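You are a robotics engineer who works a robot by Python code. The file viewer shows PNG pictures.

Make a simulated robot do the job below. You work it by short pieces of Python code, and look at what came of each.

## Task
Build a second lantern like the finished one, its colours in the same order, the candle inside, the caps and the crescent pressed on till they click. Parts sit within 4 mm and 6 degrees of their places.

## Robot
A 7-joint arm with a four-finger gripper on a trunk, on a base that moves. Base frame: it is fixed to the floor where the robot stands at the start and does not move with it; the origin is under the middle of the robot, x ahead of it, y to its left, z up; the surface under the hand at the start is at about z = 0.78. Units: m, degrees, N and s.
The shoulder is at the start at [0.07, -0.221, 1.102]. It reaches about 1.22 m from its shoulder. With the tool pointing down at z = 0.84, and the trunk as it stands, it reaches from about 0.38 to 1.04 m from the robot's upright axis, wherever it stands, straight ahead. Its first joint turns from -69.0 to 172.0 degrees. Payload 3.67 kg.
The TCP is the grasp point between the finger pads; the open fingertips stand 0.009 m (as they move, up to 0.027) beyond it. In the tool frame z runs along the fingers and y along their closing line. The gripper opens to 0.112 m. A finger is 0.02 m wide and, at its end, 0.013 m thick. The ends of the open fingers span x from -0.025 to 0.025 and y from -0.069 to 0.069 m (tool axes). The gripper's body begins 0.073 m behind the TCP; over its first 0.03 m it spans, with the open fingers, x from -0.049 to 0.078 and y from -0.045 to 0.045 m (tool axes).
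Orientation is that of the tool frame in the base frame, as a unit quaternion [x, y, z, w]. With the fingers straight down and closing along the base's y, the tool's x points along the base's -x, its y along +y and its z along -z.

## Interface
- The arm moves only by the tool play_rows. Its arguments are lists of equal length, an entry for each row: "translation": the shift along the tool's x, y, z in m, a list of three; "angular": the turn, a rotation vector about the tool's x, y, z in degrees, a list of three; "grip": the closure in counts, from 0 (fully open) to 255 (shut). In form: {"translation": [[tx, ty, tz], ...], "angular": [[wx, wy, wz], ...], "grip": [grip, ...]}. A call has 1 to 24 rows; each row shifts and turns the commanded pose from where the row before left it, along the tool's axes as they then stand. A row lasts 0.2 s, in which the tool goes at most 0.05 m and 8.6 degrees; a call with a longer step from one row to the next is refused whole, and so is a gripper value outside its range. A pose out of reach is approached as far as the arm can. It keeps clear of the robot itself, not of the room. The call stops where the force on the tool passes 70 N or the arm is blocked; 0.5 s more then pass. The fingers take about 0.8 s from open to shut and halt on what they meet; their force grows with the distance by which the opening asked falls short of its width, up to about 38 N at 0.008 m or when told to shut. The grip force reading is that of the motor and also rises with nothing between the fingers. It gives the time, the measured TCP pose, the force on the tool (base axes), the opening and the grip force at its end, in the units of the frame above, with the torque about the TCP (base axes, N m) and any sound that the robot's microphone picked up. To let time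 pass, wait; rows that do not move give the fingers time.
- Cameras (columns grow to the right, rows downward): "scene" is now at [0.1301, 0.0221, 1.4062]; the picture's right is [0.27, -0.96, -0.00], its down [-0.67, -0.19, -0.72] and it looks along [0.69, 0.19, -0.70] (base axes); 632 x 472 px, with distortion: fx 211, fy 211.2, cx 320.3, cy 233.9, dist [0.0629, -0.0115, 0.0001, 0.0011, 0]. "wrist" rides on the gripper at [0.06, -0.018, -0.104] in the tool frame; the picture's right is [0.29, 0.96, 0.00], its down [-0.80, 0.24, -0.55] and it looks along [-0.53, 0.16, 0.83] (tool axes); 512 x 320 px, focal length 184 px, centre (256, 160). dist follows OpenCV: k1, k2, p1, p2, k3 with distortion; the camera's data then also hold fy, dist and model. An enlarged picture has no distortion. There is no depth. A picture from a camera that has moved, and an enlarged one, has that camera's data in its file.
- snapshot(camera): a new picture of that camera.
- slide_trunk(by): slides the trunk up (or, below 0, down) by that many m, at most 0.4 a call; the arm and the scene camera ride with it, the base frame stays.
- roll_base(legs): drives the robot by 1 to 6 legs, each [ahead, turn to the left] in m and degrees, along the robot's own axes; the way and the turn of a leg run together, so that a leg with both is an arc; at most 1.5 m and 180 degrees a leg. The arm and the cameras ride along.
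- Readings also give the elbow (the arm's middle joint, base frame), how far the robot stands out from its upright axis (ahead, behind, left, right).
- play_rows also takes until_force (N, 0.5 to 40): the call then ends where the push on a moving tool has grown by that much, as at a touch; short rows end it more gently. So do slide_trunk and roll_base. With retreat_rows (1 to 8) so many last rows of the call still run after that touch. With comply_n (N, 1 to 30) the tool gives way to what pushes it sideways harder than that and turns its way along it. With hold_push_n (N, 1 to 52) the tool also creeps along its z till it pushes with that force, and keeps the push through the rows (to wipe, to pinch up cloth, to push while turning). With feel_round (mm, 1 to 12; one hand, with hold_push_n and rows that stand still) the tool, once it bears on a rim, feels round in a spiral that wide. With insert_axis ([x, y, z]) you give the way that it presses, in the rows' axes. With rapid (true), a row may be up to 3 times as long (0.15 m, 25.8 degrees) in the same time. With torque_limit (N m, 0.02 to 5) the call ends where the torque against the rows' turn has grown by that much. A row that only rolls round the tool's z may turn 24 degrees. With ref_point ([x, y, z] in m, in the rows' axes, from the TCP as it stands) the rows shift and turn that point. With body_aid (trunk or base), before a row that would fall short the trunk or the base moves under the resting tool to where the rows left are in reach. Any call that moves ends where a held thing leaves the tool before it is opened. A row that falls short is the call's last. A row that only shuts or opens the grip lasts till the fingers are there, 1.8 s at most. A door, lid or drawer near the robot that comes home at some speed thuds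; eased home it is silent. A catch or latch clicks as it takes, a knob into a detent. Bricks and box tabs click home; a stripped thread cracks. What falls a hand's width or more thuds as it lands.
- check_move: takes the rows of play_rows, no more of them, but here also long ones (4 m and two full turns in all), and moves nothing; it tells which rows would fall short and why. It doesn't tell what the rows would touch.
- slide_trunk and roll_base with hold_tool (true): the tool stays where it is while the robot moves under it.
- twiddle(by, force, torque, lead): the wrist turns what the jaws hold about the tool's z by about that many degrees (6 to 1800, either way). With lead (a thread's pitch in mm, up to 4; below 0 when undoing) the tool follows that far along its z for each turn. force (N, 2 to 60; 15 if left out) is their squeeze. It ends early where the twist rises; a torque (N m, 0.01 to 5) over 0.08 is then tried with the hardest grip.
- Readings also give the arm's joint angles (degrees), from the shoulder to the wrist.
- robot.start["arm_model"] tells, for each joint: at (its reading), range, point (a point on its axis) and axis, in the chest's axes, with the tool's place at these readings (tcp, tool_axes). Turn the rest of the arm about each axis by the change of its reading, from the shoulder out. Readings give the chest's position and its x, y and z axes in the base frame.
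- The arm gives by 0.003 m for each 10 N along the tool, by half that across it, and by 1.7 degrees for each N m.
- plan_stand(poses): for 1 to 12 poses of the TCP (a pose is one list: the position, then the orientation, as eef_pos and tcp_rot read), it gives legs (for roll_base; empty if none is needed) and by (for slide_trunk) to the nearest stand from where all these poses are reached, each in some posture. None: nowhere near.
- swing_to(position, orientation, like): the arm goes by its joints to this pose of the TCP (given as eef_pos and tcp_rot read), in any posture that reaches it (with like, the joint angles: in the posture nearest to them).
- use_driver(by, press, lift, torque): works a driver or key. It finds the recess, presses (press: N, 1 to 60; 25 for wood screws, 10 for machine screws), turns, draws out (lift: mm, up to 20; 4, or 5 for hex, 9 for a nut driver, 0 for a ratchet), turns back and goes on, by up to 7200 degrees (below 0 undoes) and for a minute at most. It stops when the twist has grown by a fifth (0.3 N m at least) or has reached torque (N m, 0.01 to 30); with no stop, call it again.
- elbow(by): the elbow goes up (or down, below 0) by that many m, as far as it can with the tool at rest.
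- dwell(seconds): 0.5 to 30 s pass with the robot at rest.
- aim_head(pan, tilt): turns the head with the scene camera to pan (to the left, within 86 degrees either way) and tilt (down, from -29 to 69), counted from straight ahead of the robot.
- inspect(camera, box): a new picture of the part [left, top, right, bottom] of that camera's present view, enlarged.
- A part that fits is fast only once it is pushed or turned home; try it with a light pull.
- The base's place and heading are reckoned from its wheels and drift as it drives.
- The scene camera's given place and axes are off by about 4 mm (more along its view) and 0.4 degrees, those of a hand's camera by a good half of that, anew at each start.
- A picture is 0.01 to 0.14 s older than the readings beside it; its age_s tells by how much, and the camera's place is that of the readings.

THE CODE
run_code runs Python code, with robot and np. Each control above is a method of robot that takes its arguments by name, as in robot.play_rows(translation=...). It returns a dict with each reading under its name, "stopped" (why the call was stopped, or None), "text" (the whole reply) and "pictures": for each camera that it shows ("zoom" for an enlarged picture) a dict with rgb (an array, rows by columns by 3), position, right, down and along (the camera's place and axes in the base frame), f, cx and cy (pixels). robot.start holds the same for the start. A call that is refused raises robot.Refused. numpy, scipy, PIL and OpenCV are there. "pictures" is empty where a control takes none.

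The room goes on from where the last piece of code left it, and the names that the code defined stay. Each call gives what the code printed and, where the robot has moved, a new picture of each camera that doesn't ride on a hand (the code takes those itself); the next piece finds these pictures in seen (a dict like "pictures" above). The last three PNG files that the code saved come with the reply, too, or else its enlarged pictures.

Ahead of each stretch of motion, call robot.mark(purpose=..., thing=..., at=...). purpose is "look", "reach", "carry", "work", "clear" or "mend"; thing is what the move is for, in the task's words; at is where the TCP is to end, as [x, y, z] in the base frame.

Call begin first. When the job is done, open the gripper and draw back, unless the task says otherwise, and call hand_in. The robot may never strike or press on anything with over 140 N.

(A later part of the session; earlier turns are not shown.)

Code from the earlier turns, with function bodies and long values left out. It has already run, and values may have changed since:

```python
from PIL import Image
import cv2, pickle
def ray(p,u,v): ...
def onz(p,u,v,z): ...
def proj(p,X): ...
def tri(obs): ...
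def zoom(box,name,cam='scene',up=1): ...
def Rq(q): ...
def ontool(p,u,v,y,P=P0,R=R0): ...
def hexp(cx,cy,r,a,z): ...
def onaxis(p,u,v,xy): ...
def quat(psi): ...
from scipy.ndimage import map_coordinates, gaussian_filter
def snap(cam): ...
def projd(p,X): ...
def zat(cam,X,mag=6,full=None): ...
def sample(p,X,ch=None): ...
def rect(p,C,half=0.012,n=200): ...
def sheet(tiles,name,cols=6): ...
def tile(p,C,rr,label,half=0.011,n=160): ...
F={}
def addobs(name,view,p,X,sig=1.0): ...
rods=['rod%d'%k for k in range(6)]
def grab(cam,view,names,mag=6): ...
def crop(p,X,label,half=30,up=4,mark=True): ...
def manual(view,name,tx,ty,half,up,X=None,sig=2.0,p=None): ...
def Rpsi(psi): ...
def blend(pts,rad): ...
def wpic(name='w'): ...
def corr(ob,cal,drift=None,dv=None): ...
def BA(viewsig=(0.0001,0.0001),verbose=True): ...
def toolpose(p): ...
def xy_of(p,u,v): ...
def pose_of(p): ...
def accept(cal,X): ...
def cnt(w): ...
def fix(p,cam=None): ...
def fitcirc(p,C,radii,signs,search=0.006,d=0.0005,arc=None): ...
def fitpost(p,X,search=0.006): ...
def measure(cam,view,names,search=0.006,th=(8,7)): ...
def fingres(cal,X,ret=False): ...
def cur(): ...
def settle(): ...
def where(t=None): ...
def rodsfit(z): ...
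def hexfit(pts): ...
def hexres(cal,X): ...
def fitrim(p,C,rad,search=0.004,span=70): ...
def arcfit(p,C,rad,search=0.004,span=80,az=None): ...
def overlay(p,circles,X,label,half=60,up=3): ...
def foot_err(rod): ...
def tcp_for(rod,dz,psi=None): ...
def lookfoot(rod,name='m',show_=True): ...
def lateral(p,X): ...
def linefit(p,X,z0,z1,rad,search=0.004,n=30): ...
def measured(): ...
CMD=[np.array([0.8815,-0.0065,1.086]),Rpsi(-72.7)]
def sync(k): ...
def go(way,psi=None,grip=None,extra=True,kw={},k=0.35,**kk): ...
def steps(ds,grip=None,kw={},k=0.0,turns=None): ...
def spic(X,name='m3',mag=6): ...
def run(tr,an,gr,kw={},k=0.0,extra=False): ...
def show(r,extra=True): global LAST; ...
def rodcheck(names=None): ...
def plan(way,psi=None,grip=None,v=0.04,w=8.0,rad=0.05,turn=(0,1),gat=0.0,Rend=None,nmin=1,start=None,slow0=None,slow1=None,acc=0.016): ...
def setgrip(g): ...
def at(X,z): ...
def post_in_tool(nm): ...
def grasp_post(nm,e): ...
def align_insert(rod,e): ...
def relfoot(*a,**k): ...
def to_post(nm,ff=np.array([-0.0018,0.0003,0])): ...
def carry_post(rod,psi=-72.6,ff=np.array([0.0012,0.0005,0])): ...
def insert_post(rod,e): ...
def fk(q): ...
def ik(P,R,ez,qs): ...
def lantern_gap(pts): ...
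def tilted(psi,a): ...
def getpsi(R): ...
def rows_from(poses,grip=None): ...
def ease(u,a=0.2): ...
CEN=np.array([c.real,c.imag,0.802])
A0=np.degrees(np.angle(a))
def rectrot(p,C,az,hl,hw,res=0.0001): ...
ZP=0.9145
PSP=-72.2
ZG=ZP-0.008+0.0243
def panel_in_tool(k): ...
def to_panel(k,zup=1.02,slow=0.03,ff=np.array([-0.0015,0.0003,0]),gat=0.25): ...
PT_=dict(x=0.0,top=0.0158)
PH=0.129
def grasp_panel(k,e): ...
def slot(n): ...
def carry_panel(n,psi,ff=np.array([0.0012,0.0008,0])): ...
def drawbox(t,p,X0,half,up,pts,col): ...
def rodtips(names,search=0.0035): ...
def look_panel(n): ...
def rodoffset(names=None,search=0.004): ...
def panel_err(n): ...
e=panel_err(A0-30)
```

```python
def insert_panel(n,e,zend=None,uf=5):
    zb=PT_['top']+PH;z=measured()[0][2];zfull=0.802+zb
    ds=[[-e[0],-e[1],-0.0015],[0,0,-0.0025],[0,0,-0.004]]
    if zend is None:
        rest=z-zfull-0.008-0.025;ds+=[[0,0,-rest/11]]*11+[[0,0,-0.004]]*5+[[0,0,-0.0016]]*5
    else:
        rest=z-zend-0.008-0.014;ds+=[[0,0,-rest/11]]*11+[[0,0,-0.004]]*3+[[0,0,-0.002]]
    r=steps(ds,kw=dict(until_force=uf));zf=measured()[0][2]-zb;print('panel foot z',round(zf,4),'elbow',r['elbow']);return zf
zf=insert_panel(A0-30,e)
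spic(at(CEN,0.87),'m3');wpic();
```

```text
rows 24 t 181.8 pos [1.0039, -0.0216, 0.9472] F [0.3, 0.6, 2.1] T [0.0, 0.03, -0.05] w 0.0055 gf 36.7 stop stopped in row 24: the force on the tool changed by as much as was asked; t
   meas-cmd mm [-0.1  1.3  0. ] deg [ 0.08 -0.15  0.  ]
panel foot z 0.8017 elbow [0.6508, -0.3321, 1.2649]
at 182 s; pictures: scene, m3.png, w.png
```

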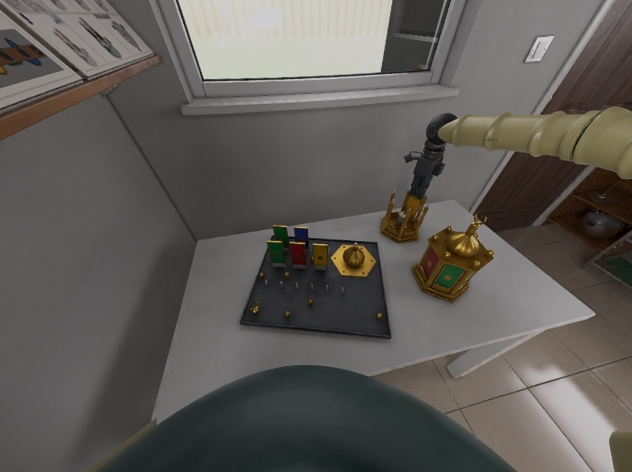

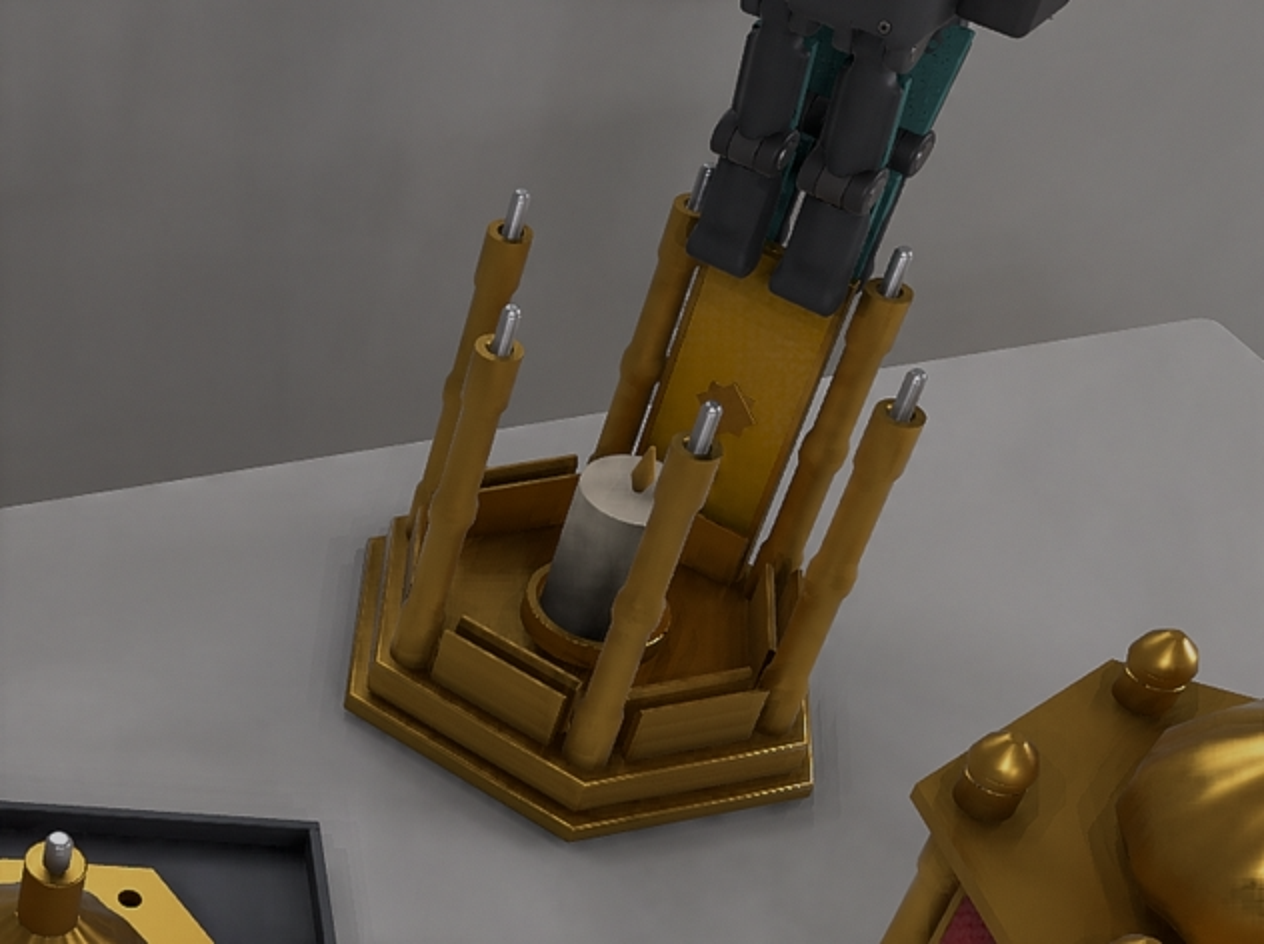

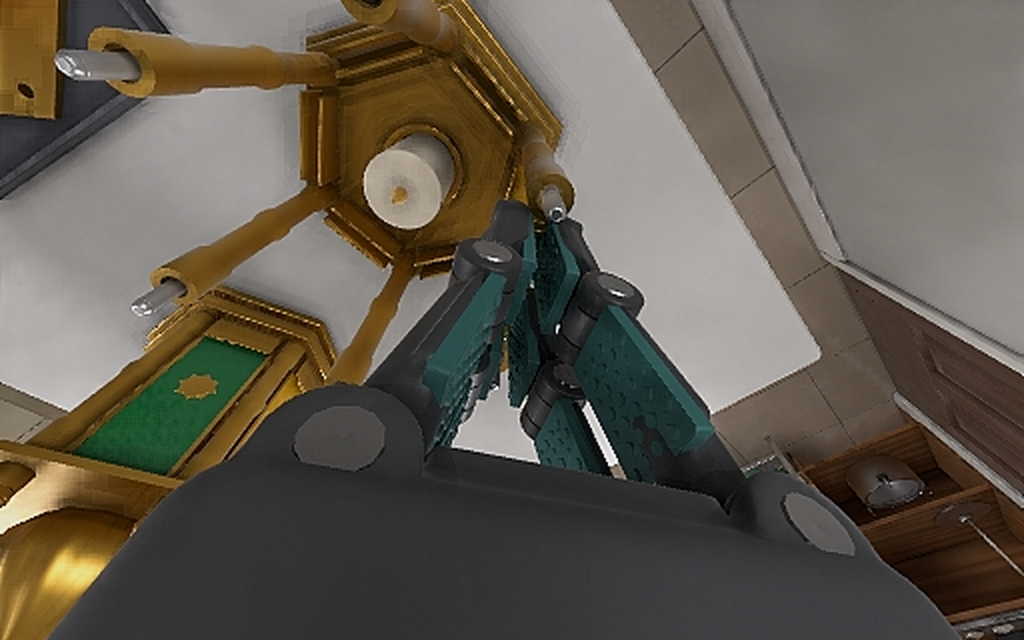

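```python
def release_panel(n):
    robot.mark(purpose='clear',thing='panel',at=at(CMD[0],1.0).tolist())
    setgrip(cnt(0.030));CMD[0][:2]=slot(n)[0][:2]
def edge_view(name='m2'):
    P,R=cur();zb=PT_['top']+PH;c=lambda x,y,z:P+R@np.array([x,y,z]);tl=[]
    for X0,z in((c(0.0247,0,zb),zb),(c(0.0247,0,PT_['top']),PT_['top'])):
        p=fix(zat('wrist',X0));hf,up=(50,5) if z==zb else(83,3);t=crop(p,X0,'foot' if z==zb else 'top',hf,up,False)
        for dx in(-0.002,0,0.002): drawbox(t,p,X0,hf,up,[c(0.0247+dx,-0.0025,z),c(0.0247+dx,0.0025,z)],(0,255,255) if dx==0 else(255,0,0))
        tl.append(t)
    X0=c(0,0,zb);p=fix(zat('scene',X0));t=crop(p,X0,'scene',62,4,False)
    drawbox(t,p,X0,62,4,[c(0.0247,-0.0025,zb-0.02),c(0.0247,-0.0025,zb),c(0.0247,0.0025,zb),c(0.0247,0.0025,zb-0.02)],(0,255,255))
    drawbox(t,p,X0,62,4,[c(0.0247,-0.0025,zb),c(-0.0247,-0.0025,zb),c(-0.0247,-0.0025,zb-0.02)],(0,255,255));tl.append(t)
    sheet(tl,name,3)
release_panel(A0-30)
e=to_panel('rF',1.03,0.03)
if np.abs(e[:2]).max()<0.004:
    grasp_panel('rF',e)
    carry_panel(A0+90,A0);e=panel_err(A0+90);edge_view()
```

```text
rows 1 t 182.3 pos [1.0038, -0.0211, 0.9467] F [0.1, -0.2, -0.5] T [0.0, 0.01, -0.01] w 0.03 gf 0.0 stop None
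   ** mean force [0.08, -0.01, 0.43]
   meas-cmd mm [ 0.4  1.4 -0.4] deg [ 0.02 -0.17  0.02]
rows 21 t 186.9 pos [0.5967, 0.2991, 0.9298] F [0.3, -0.2, -0.3] T [-0.01, -0.04, -0.02] w 0.03 gf 0.0 stop None
   q [117.6, 4.3, 68.5, 106.1, 113.1, 66.0, -8.0] elbow [0.6335, -0.1434, 1.3324]
   meas-cmd mm [ 2.7  0.6 -1.9] deg [-0.03 -0.22 -0.15]
panel top in tool mm [-0.3812 -0.1462 13.8279] psi -72.35
rows 2 t 187.5 pos [0.5956, 0.2987, 0.9305] F [-0.4, -0.2, 0.5] T [0.0, -0.01, -0.01] w 0.0053 gf 35.8 stop None
   meas-cmd mm [ 0.9  0.1 -1.7] deg [ 0.07 -0.15 -0.08]
rows 23 t 192.5 pos [0.9442, 0.0612, 1.0826] F [0.1, -0.4, -0.7] T [-0.01, 0.01, 0.02] w 0.0053 gf 36.8 stop None
   q [109.4, 24.5, 80.8, 74.3, 107.1, 94.0, -129.7] elbow [0.6554, -0.3195, 1.2608]
   meas-cmd mm [ 1.3  1.8 -1.4] deg [-0.15  0.09  0.1 ]
rod tips mm {'rod0': [0.9, -0.3], 'rod1': [1.2, -0.3], 'rod2': [1.3, -0.3], 'rod3': [1.3, -0.6], 'rod4': [1.3, -0.3]}
wrist [0.7  3.08 0.  ] its lateral 3.06 scene lateral 2.86 (q 57) -> along -1.00 normal 2.85 psi err 0.09 foot z 0.9375
at 193 s; pictures: scene, m.png, m1.png, m2.png
```

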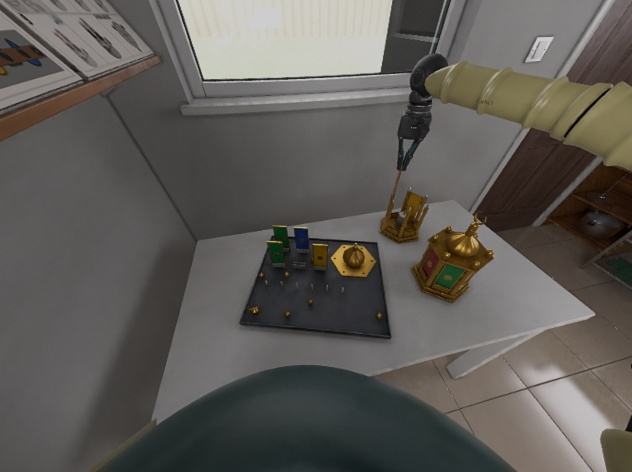

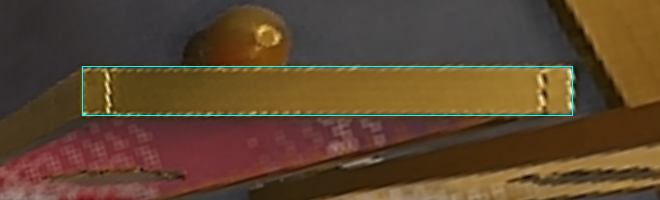

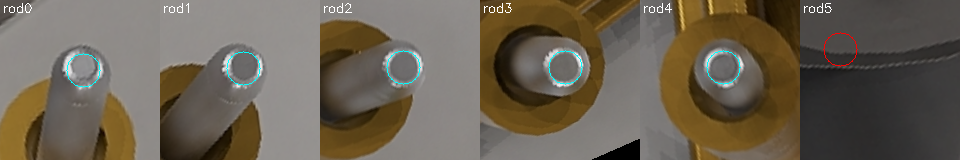

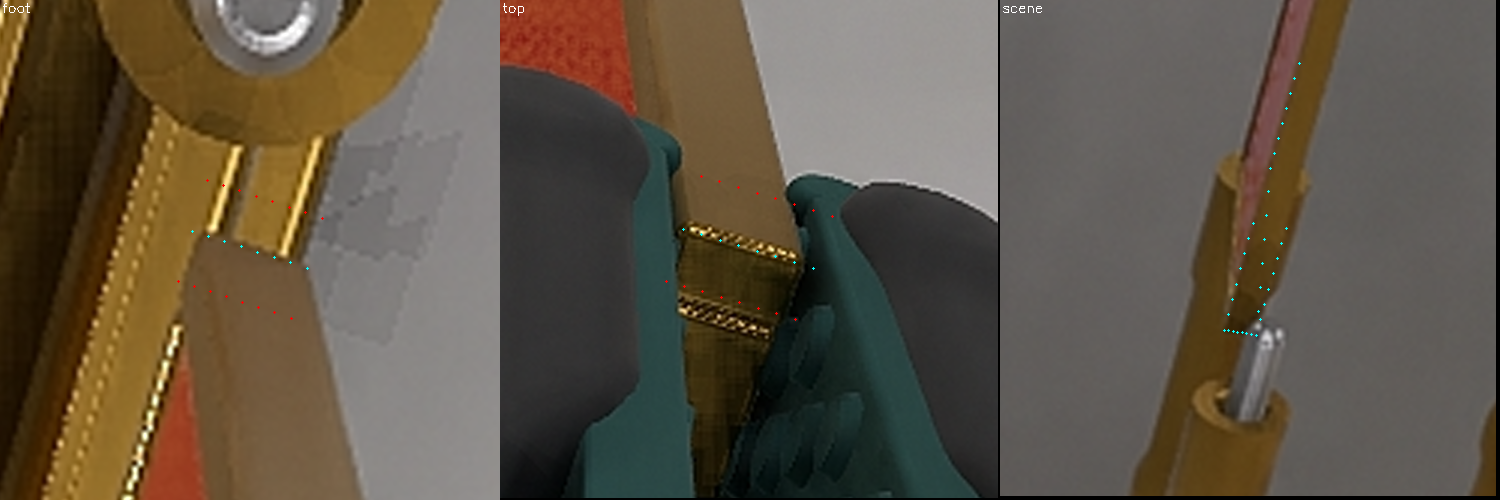

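```python
zf=insert_panel(A0+90,e*[1,0.9,1])
spic(at(CEN,0.87),'m3')
if zf<0.805:
    release_panel(A0+90)
    e=to_panel('yF',1.03,0.03)
    if np.abs(e[:2]).max()<0.004:
        grasp_panel('yF',e)
        carry_panel(A0+210,A0-60,np.array([0.0005,0.0,0]));e=panel_err(A0+210);edge_view()
        spic(at(CEN,0.87),'m3')
```

```text
rows 24 t 199.6 pos [0.9429, 0.0575, 0.946] F [-0.3, -0.1, 3.6] T [0.01, 0.04, 0.03] w 0.0053 gf 36.5 stop None
   meas-cmd mm [0.2 0.9 1.5] deg [-0.11  0.07  0.1 ]
panel foot z 0.8015 elbow [0.6661, -0.3338, 1.2023]
rows 1 t 200.1 pos [0.9429, 0.0577, 0.9455] F [1.0, 0.7, -0.8] T [-0.01, 0.01, -0.01] w 0.03 gf 0.0 stop None
   ** mean force [-0.01, -0.03, 0.87]
   meas-cmd mm [0.5 0.9 0.6] deg [-0.06  0.1   0.09]
rows 22 t 204.9 pos [0.6192, 0.2248, 0.9306] F [-0.1, 0.4, -0.5] T [0.02, 0.02, 0.02] w 0.03 gf 0.1 stop None
   q [113.8, 14.2, 71.2, 111.7, 107.8, 70.6, -9.2] elbow [0.6505, -0.231, 1.2997]
   meas-cmd mm [ 2.6 -1.8 -0.1] deg [0.12 0.03 0.23]
panel top in tool mm [ 1.4604  0.7629 16.295 ] psi -71.93
rows 2 t 205.6 pos [0.617, 0.2285, 0.9305] F [-1.1, 1.0, 0.7] T [-0.01, 0.07, 0.0] w 0.0053 gf 36.4 stop None
   meas-cmd mm [-0.3 -0.5  0. ] deg [0.09 0.02 0.17]
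rows 20 t 209.9 pos [0.9015, -0.0337, 1.0833] F [0.0, 0.0, 0.0] T [0.0, -0.01, 0.02] w 0.0053 gf 36.0 stop None
   q [114.5, 35.6, 75.6, 87.0, 109.5, 91.4, -69.4] elbow [0.6125, -0.4196, 1.2784]
   meas-cmd mm [ 0.4  0.  -1.4] deg [ 0.14 -0.07 -0.14]
rod tips mm {'rod0': [1.4, -1.7], 'rod3': [1.8, -1.7], 'rod4': [1.7, -1.7], 'rod5': [1.4, -1.9]}
wrist [-0.15  1.71  0.  ] its lateral 1.68 scene lateral -1.51 (q 55) -> along 1.49 normal -0.21 psi err -0.07 foot z 0.9373
at 210 s; pictures: scene, m1.png, m2.png, m3.png
```

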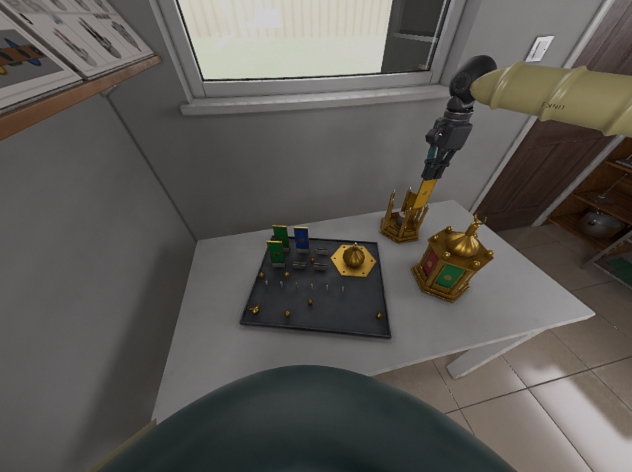

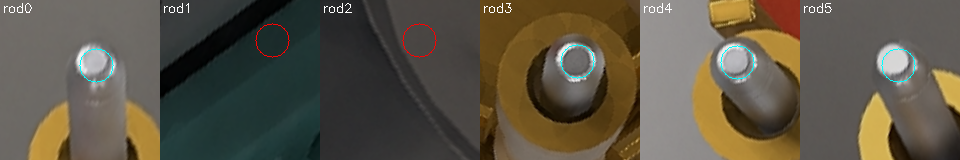

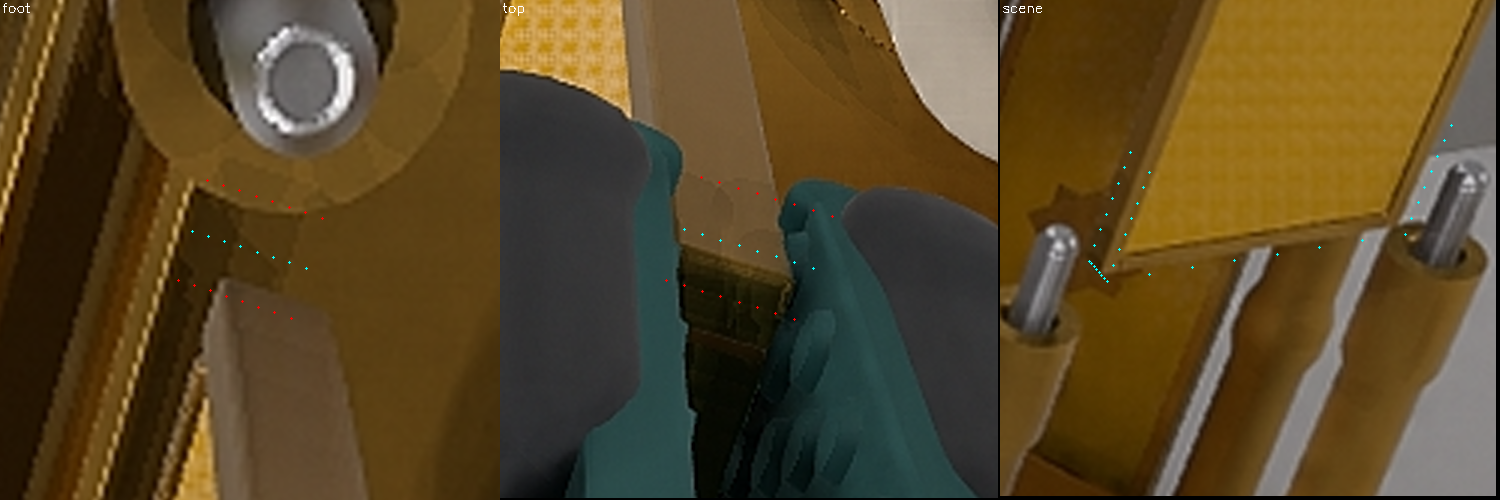

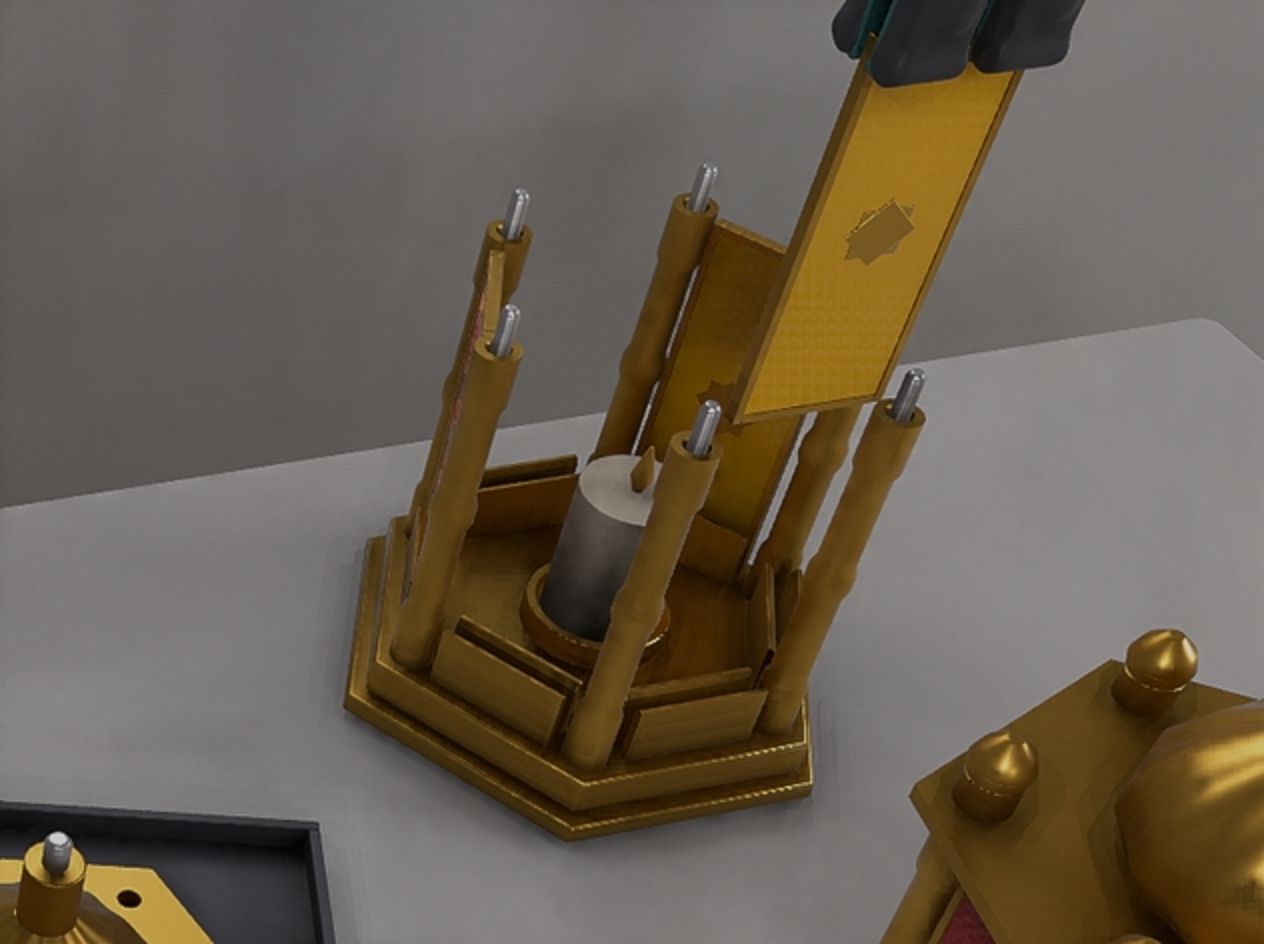

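```python
def upright_view(n,name='m'):
    S_,u=slot(n);p=fix(zat('scene',at(S_,0.95)));nrm=lateral(p,at(S_,0.95));t=np.array([-u[1],u[0],0])
    s=np.arange(-0.045,0.045,0.00008);z=np.arange(0.985,0.915,-0.0001)
    sg=-np.sign(t@nrm);Pt=S_+ (s[None,:,None]*t*sg)+z[:,None,None]*np.array([0,0,1.])
    im=np.ascontiguousarray(np.clip(sample(p,Pt)*1.4,0,255).astype(np.uint8))
    for x,col in[(-0.03395,(255,0,0)),(0.03395,(255,0,0)),(-0.0245,(0,255,255)),(0.0245,(0,255,255)),(0,(0,255,0))]:
        j=int((x+0.045)/0.00008);im[::6,j]=col
    Image.fromarray(im).save(name+'.png');print('picture right =',(t*sg)[:2],'12.5 px per mm; cos',abs(t@nrm))
upright_view(A0+210)
```

```text
picture right = [ 0.5984 -0.8012] 12.5 px per mm; cos 0.728772571676281
at 210 s; pictures: m.png
```

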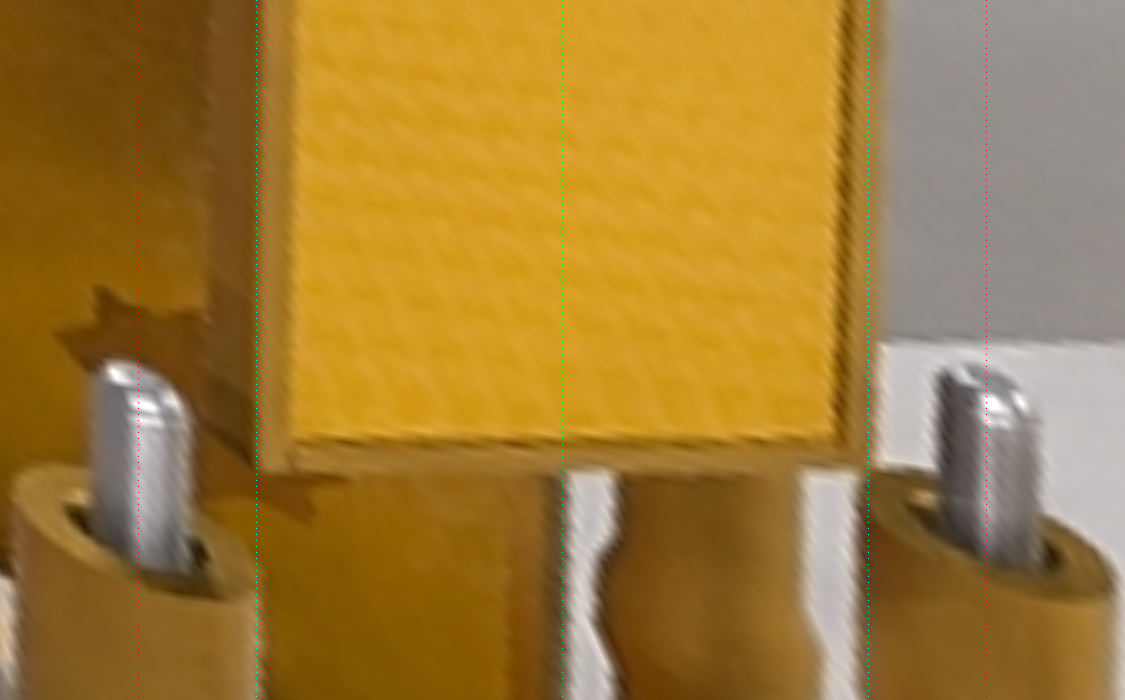

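```python
zf=insert_panel(A0+210,np.array([0.0016,0.0016,0]))
spic(at(CEN,0.87),'m3');
```

```text
rows 24 t 216.4 pos [0.9006, -0.035, 0.9567] F [-0.3, 0.5, -0.6] T [0.01, -0.01, 0.0] w 0.0053 gf 36.5 stop stopped in row 21: the force on the tool changed by as much as was asked; t
   meas-cmd mm [-0.2  0.7  0. ] deg [ 0.04 -0.11 -0.07]
panel foot z 0.8108 elbow [0.6256, -0.4273, 1.2279]
at 216 s; pictures: scene, m3.png
```

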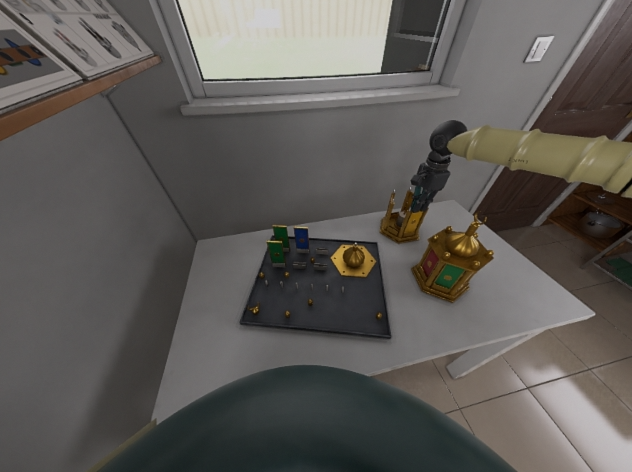

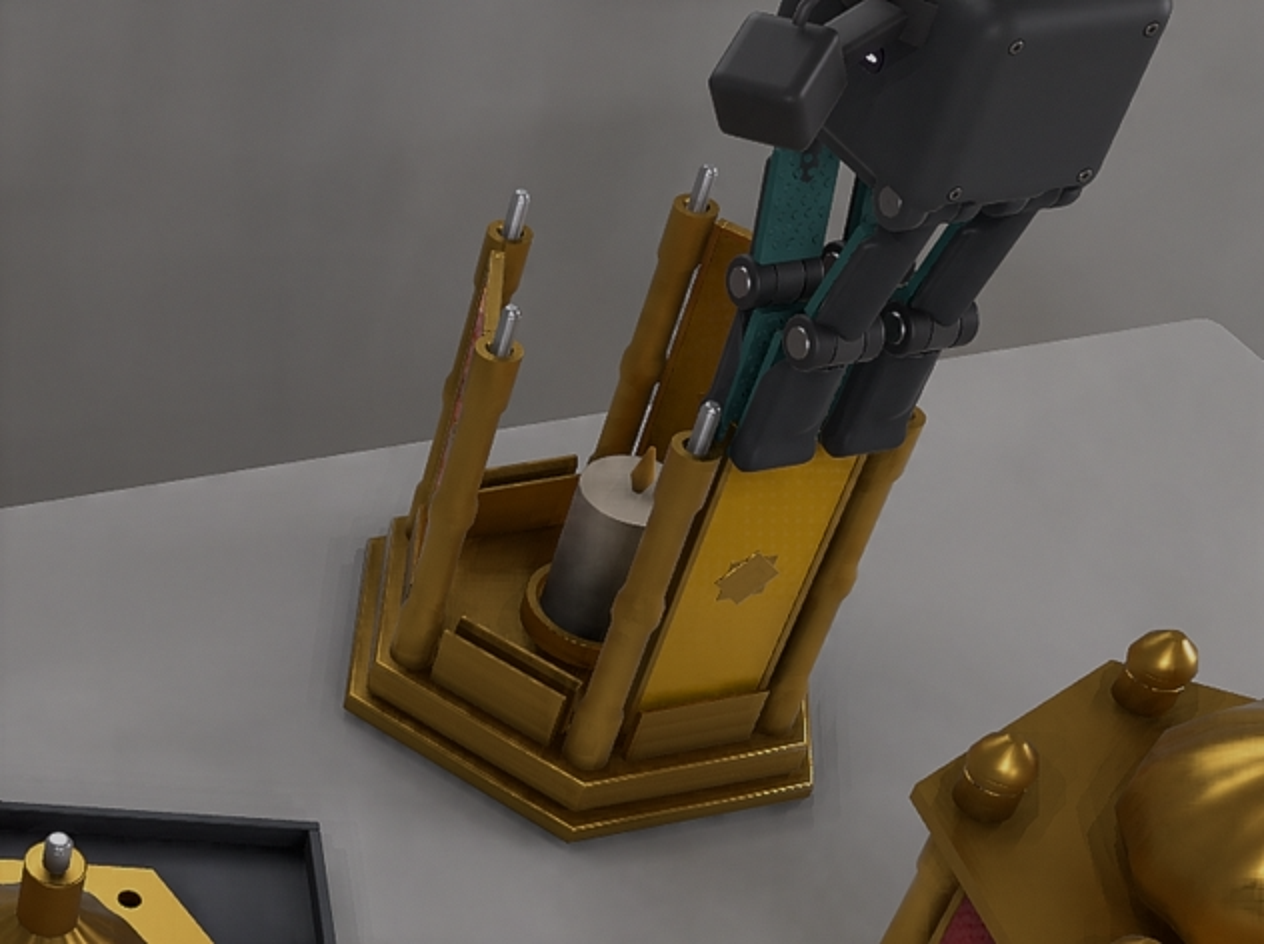

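```python
release_panel(A0+210);settle();spic(at(CEN,0.87),'m3')
e=to_panel('gB',1.03,0.02,ff=np.array([-0.0018,0.0008,0]))
```

```text
rows 1 t 216.9 pos [0.9, -0.0348, 0.9583] F [0.1, -0.3, 0.4] T [0.01, 0.02, 0.01] w 0.03 gf 0.0 stop None
   ** mean force [0.07, -0.09, -0.05]
   meas-cmd mm [-0.   0.2  0.9] deg [ 0.1  -0.03 -0.05]
rows 20 t 221.5 pos [0.6401, 0.3912, 0.9313] F [-0.1, -0.3, -0.5] T [-0.02, 0.0, 0.01] w 0.03 gf 0.0 stop None
   q [109.9, -3.0, 74.1, 89.7, 110.8, 74.4, -12.8] elbow [0.6468, -0.0752, 1.2723]
   meas-cmd mm [-1.3 -2.4  0.6] deg [-0.21  0.03  0.04]
panel top in tool mm [ 0.3133  3.9929 17.0421] psi -72.15
at 221 s; pictures: scene, m3.png, m.png
```

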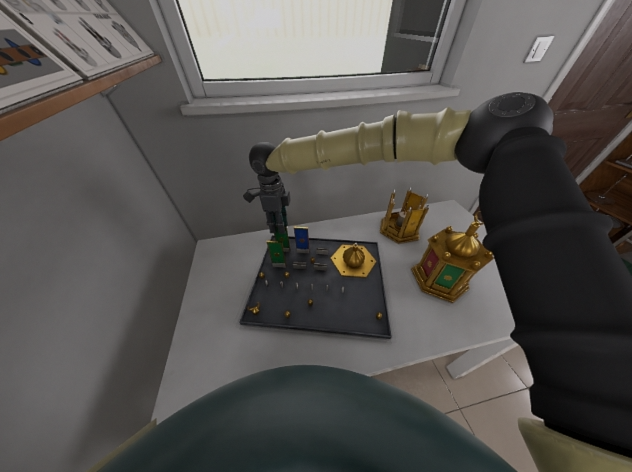

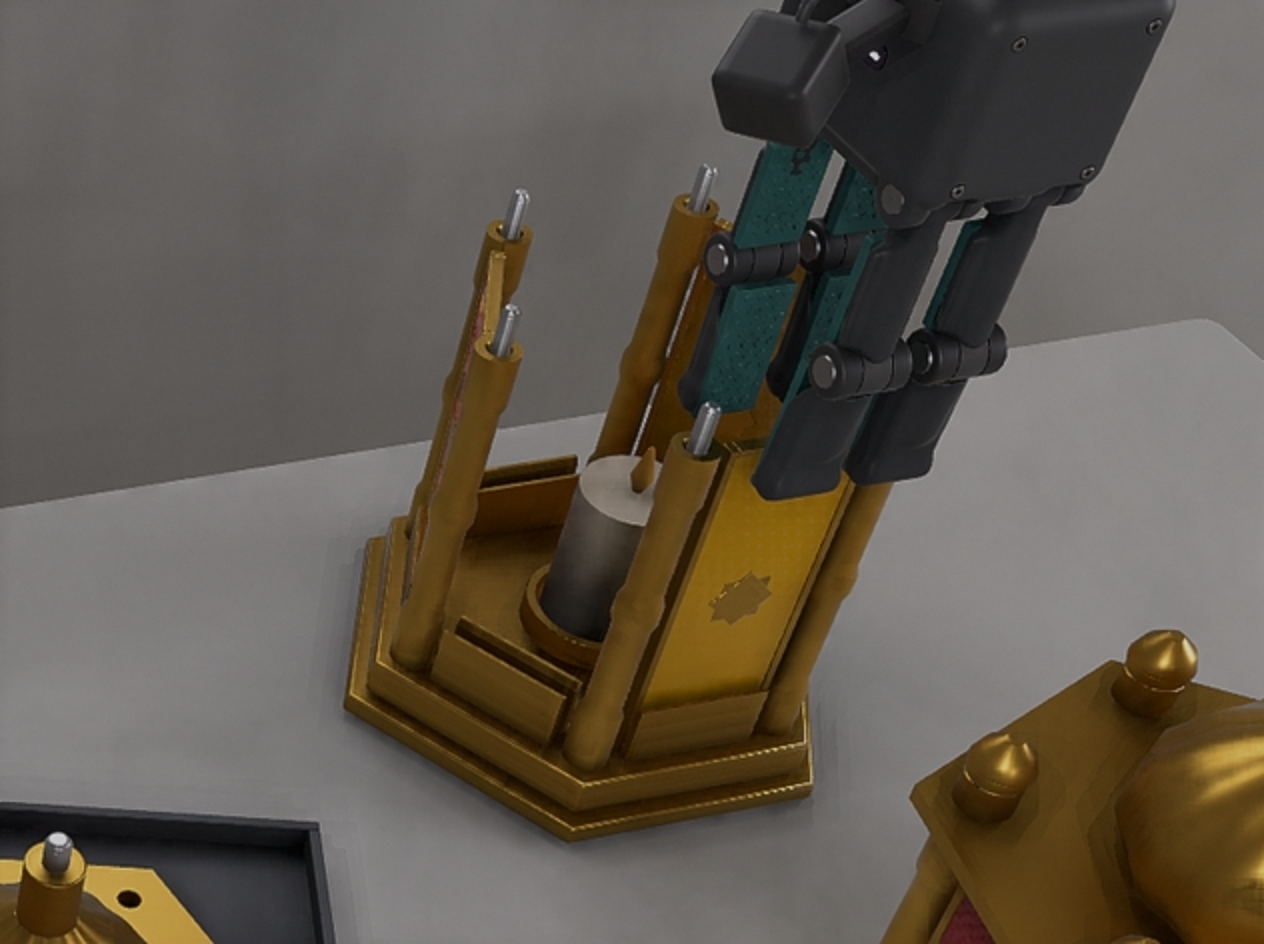

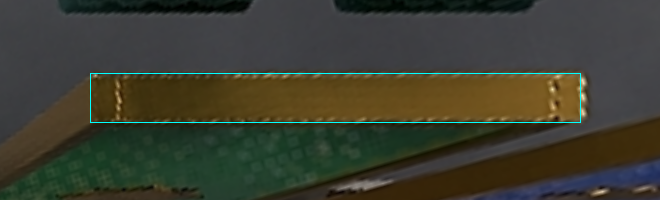

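```python
def grasp_panel(k,e):
    dz=0.0158-e[2];dz=dz if abs(dz)>0.0012 else 0
    d=CMD[1]@np.array([e[0],e[1],-dz])
    if np.linalg.norm(d)>0.0007: steps([d*0.7,d*0.3,[0,0,0]],grip=[cnt(0.024),cnt(0.016),255])
    else: setgrip(255)
    CMD[0][:2]=F['pan'+k][:2];PT_['top']=e[2]+dz
def panel_err(n,dx=0,dy=0):
    P,R=cur();S_,u=slot(n);zb=PT_['top']+PH;B_=P+R@np.array([dx,dy,zb]);t=np.array([-u[1],u[0],0])
    o=rodoffset();V=np.array(list(o.values()));med=np.median(V,0)
    w=np.array([(np.linalg.norm(v-med)<0.0012)/(0.03+np.linalg.norm((F[k]-B_)[:2]))**2 for k,v in o.items()]);off=w@V/w.sum()
    e=(B_-S_-off)*[1,1,0];print('foot - slot mm',(e*1000).round(2),'along tool x,y',(R.T@e*1000).round(2),'psi err',round((getpsi(R)-n+180)%180-90,2),'foot z',B_[2].round(4))
    return e
grasp_panel('gB',e)
carry_panel(A0+30,A0-60,np.array([0.0005,0.0,0]));e=panel_err(A0+30);edge_view();upright_view(A0+30,'m3')
```

```text
rows 3 t 222.6 pos [0.6426, 0.3938, 0.9293] F [-0.3, -0.3, 0.4] T [-0.01, 0.03, 0.04] w 0.0051 gf 36.3 stop None
   meas-cmd mm [-2.1 -0.3 -0.3] deg [-0.15  0.13  0.02]
rows 22 t 227.5 pos [0.9964, 0.0366, 1.0852] F [0.9, -0.7, -0.9] T [0.01, 0.03, 0.03] w 0.0051 gf 36.5 stop None
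   q [109.7, 22.3, 77.6, 64.7, 108.6, 93.6, -77.4] elbow [0.6577, -0.3017, 1.2648]
   meas-cmd mm [1.1 0.5 0.6] deg [ 0.21  0.06 -0.12]
rod tips mm {'rod1': [2.4, -2.2], 'rod2': [2.6, -2.0], 'rod3': [2.6, -2.0], 'rod4': [2.3, -2.3], 'rod5': [2.4, -2.3]}
foot - slot mm [-0.66  3.28  0.  ] along tool x,y [3.03 1.42 0.02] psi err -0.14 foot z 0.9391
picture right = [ 0.5984 -0.8012] 12.5 px per mm; cos 0.7939881792532945
at 227 s; pictures: scene, m1.png, m2.png, m3.png
```

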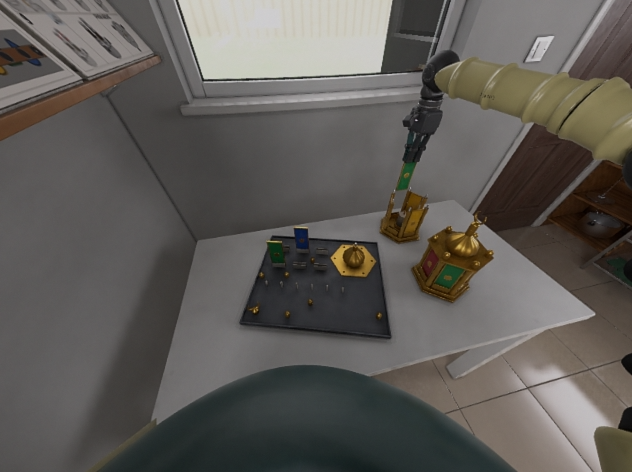

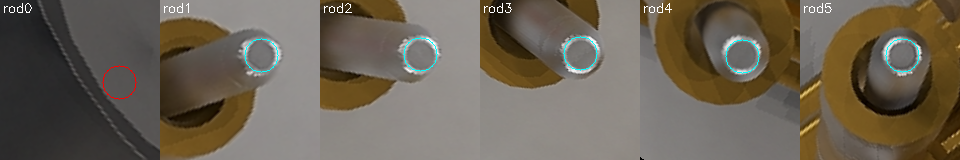

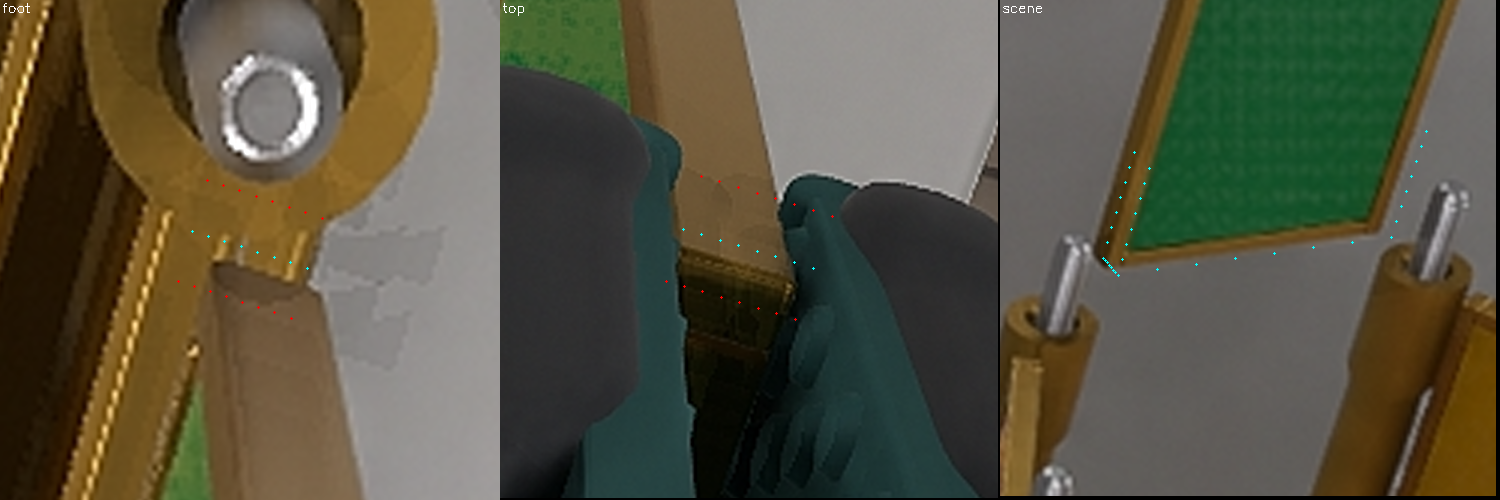

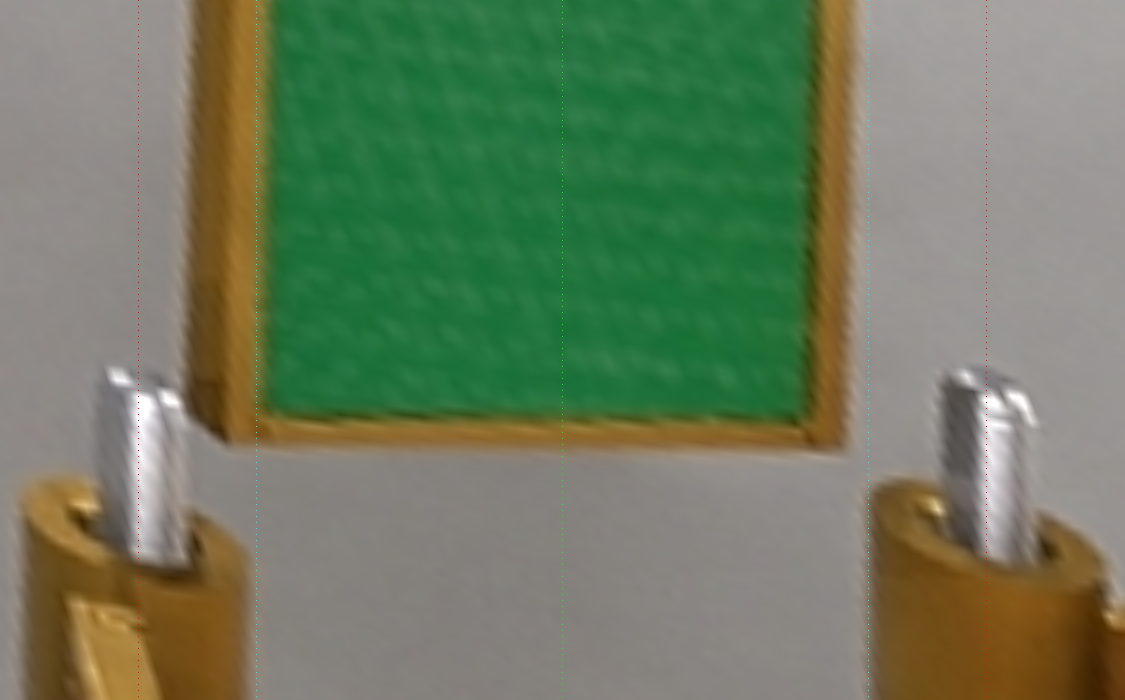

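```python
zf=insert_panel(A0+30,np.array([0.0005,0.0030,0]),zend=0.9590)
spic(at(CEN,0.87),'m3');wpic();
```

```text
rows 18 t 233.4 pos [0.9958, 0.035, 0.959] F [-0.2, -0.2, -1.6] T [0.0, 0.0, 0.03] w 0.0051 gf 36.1 stop None
   meas-cmd mm [0.1 0.5 0.5] deg [ 0.22  0.11 -0.1 ]
panel foot z 0.8143 elbow [0.6694, -0.3207, 1.208]
at 233 s; pictures: scene, m3.png, w.png
```

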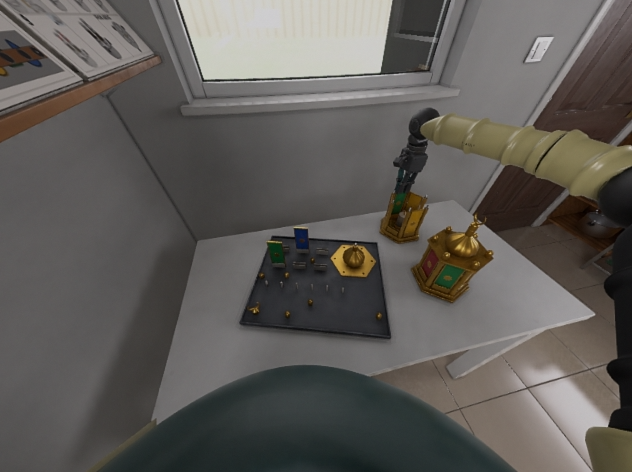

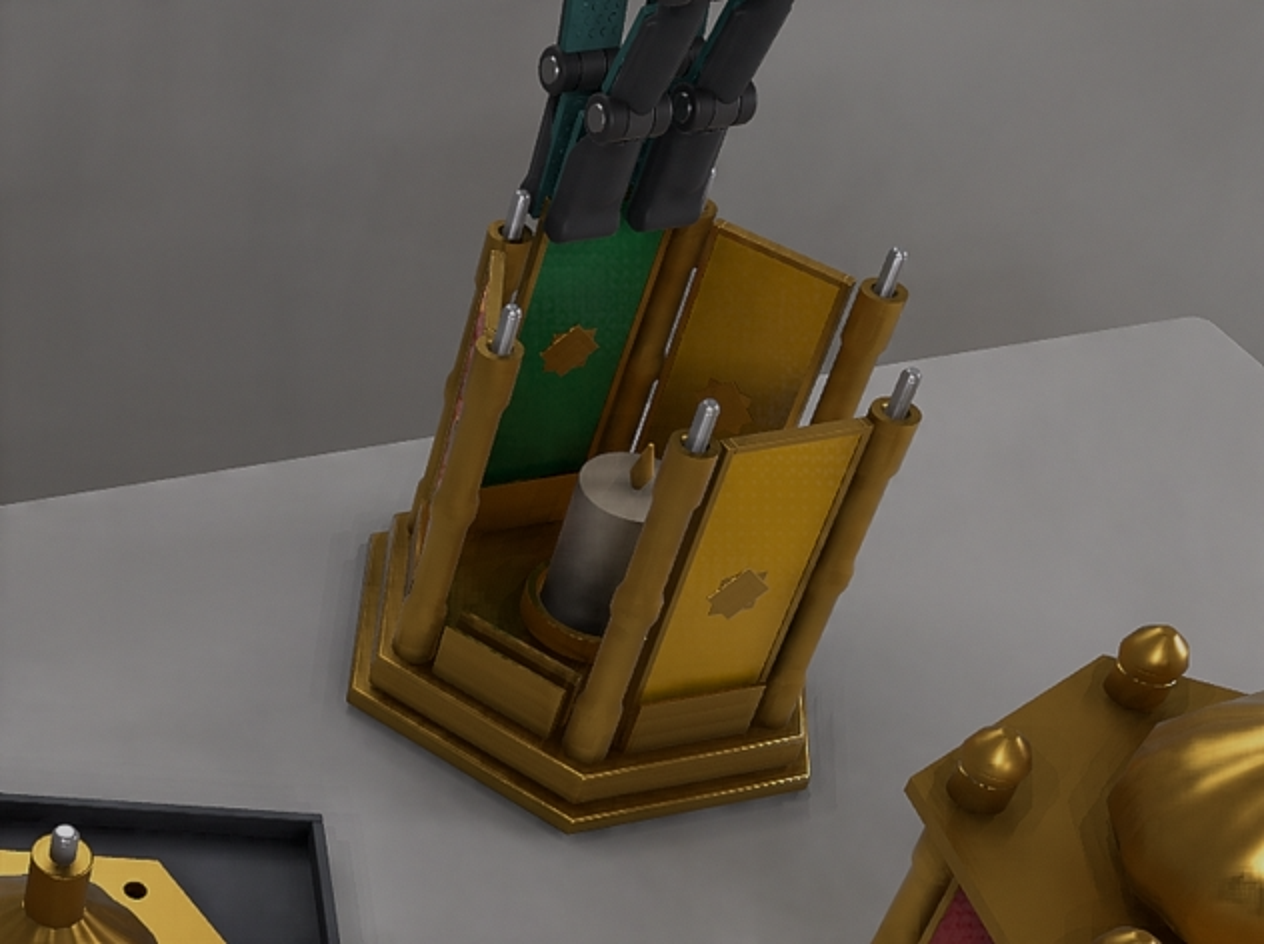

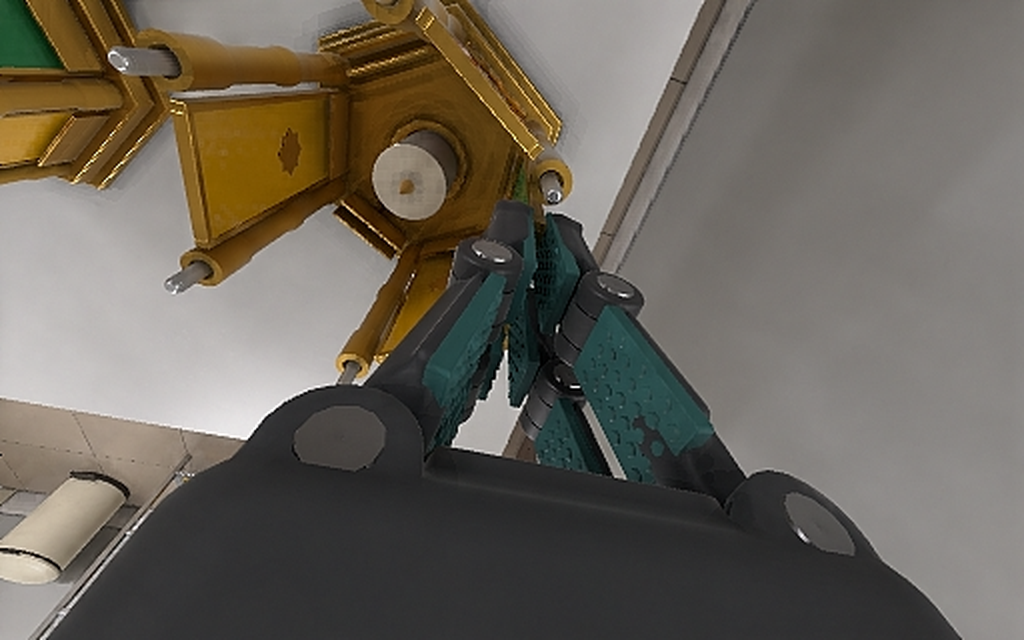

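```python
release_panel(A0+30)
e=to_panel('bB',1.03,0.02,ff=np.array([-0.0008,0.0008,0]))
if np.abs(e[:2]).max()<0.005:
    grasp_panel('bB',e)
    carry_panel(A0+270,A0,np.array([0.0,-0.0012,0]));e=panel_err(A0+270);edge_view();spic(at(CEN,0.87),'m3')
```

```text
rows 1 t 234.0 pos [0.9961, 0.0336, 0.9587] F [0.6, 0.0, 0.4] T [-0.01, 0.01, -0.02] w 0.0299 gf 0.0 stop None
   ** mean force [-0.12, -0.15, -0.23]
   meas-cmd mm [0.5 1.  0.4] deg [ 0.22  0.12 -0.04]
rows 19 t 238.2 pos [0.6664, 0.321, 0.9333] F [-0.5, -0.1, -0.2] T [-0.02, 0.02, -0.04] w 0.0299 gf 0.0 stop None
   q [108.3, 5.6, 75.5, 96.0, 107.5, 76.1, -13.9] elbow [0.6647, -0.151, 1.2589]
   meas-cmd mm [ 0.5 -1.2  1.3] deg [0.08 0.22 0.18]
panel top in tool mm [ 1.0986  1.1031 16.7973] psi -72.02
rows 3 t 239.2 pos [0.6667, 0.3214, 0.933] F [-0.4, 0.7, 1.5] T [0.01, 0.05, 0.0] w 0.0052 gf 36.3 stop None
   meas-cmd mm [-0.1 -1.7  0.5] deg [0.06 0.14 0.11]
rows 23 t 244.2 pos [0.9561, -0.0598, 1.0854] F [-0.7, -0.3, -0.4] T [0.02, 0.02, -0.01] w 0.0052 gf 36.6 stop None
   q [106.5, 34.8, 86.2, 78.1, 101.9, 98.4, -135.0] elbow [0.6344, -0.4096, 1.2288]
   meas-cmd mm [ 0.6 -0.5  0. ] deg [-0.28 -0.1   0.04]
rod tips mm {'rod2': [1.4, -1.4], 'rod3': [1.3, -1.4], 'rod4': [1.4, -2.0], 'rod5': [1.3, -1.7]}
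foot - slot mm [-0.7  -0.34  0.  ] along tool x,y [ 0.74 -0.26  0.  ] psi err 0.06 foot z 0.9387
at 244 s; pictures: scene, m1.png, m2.png, m3.png
```

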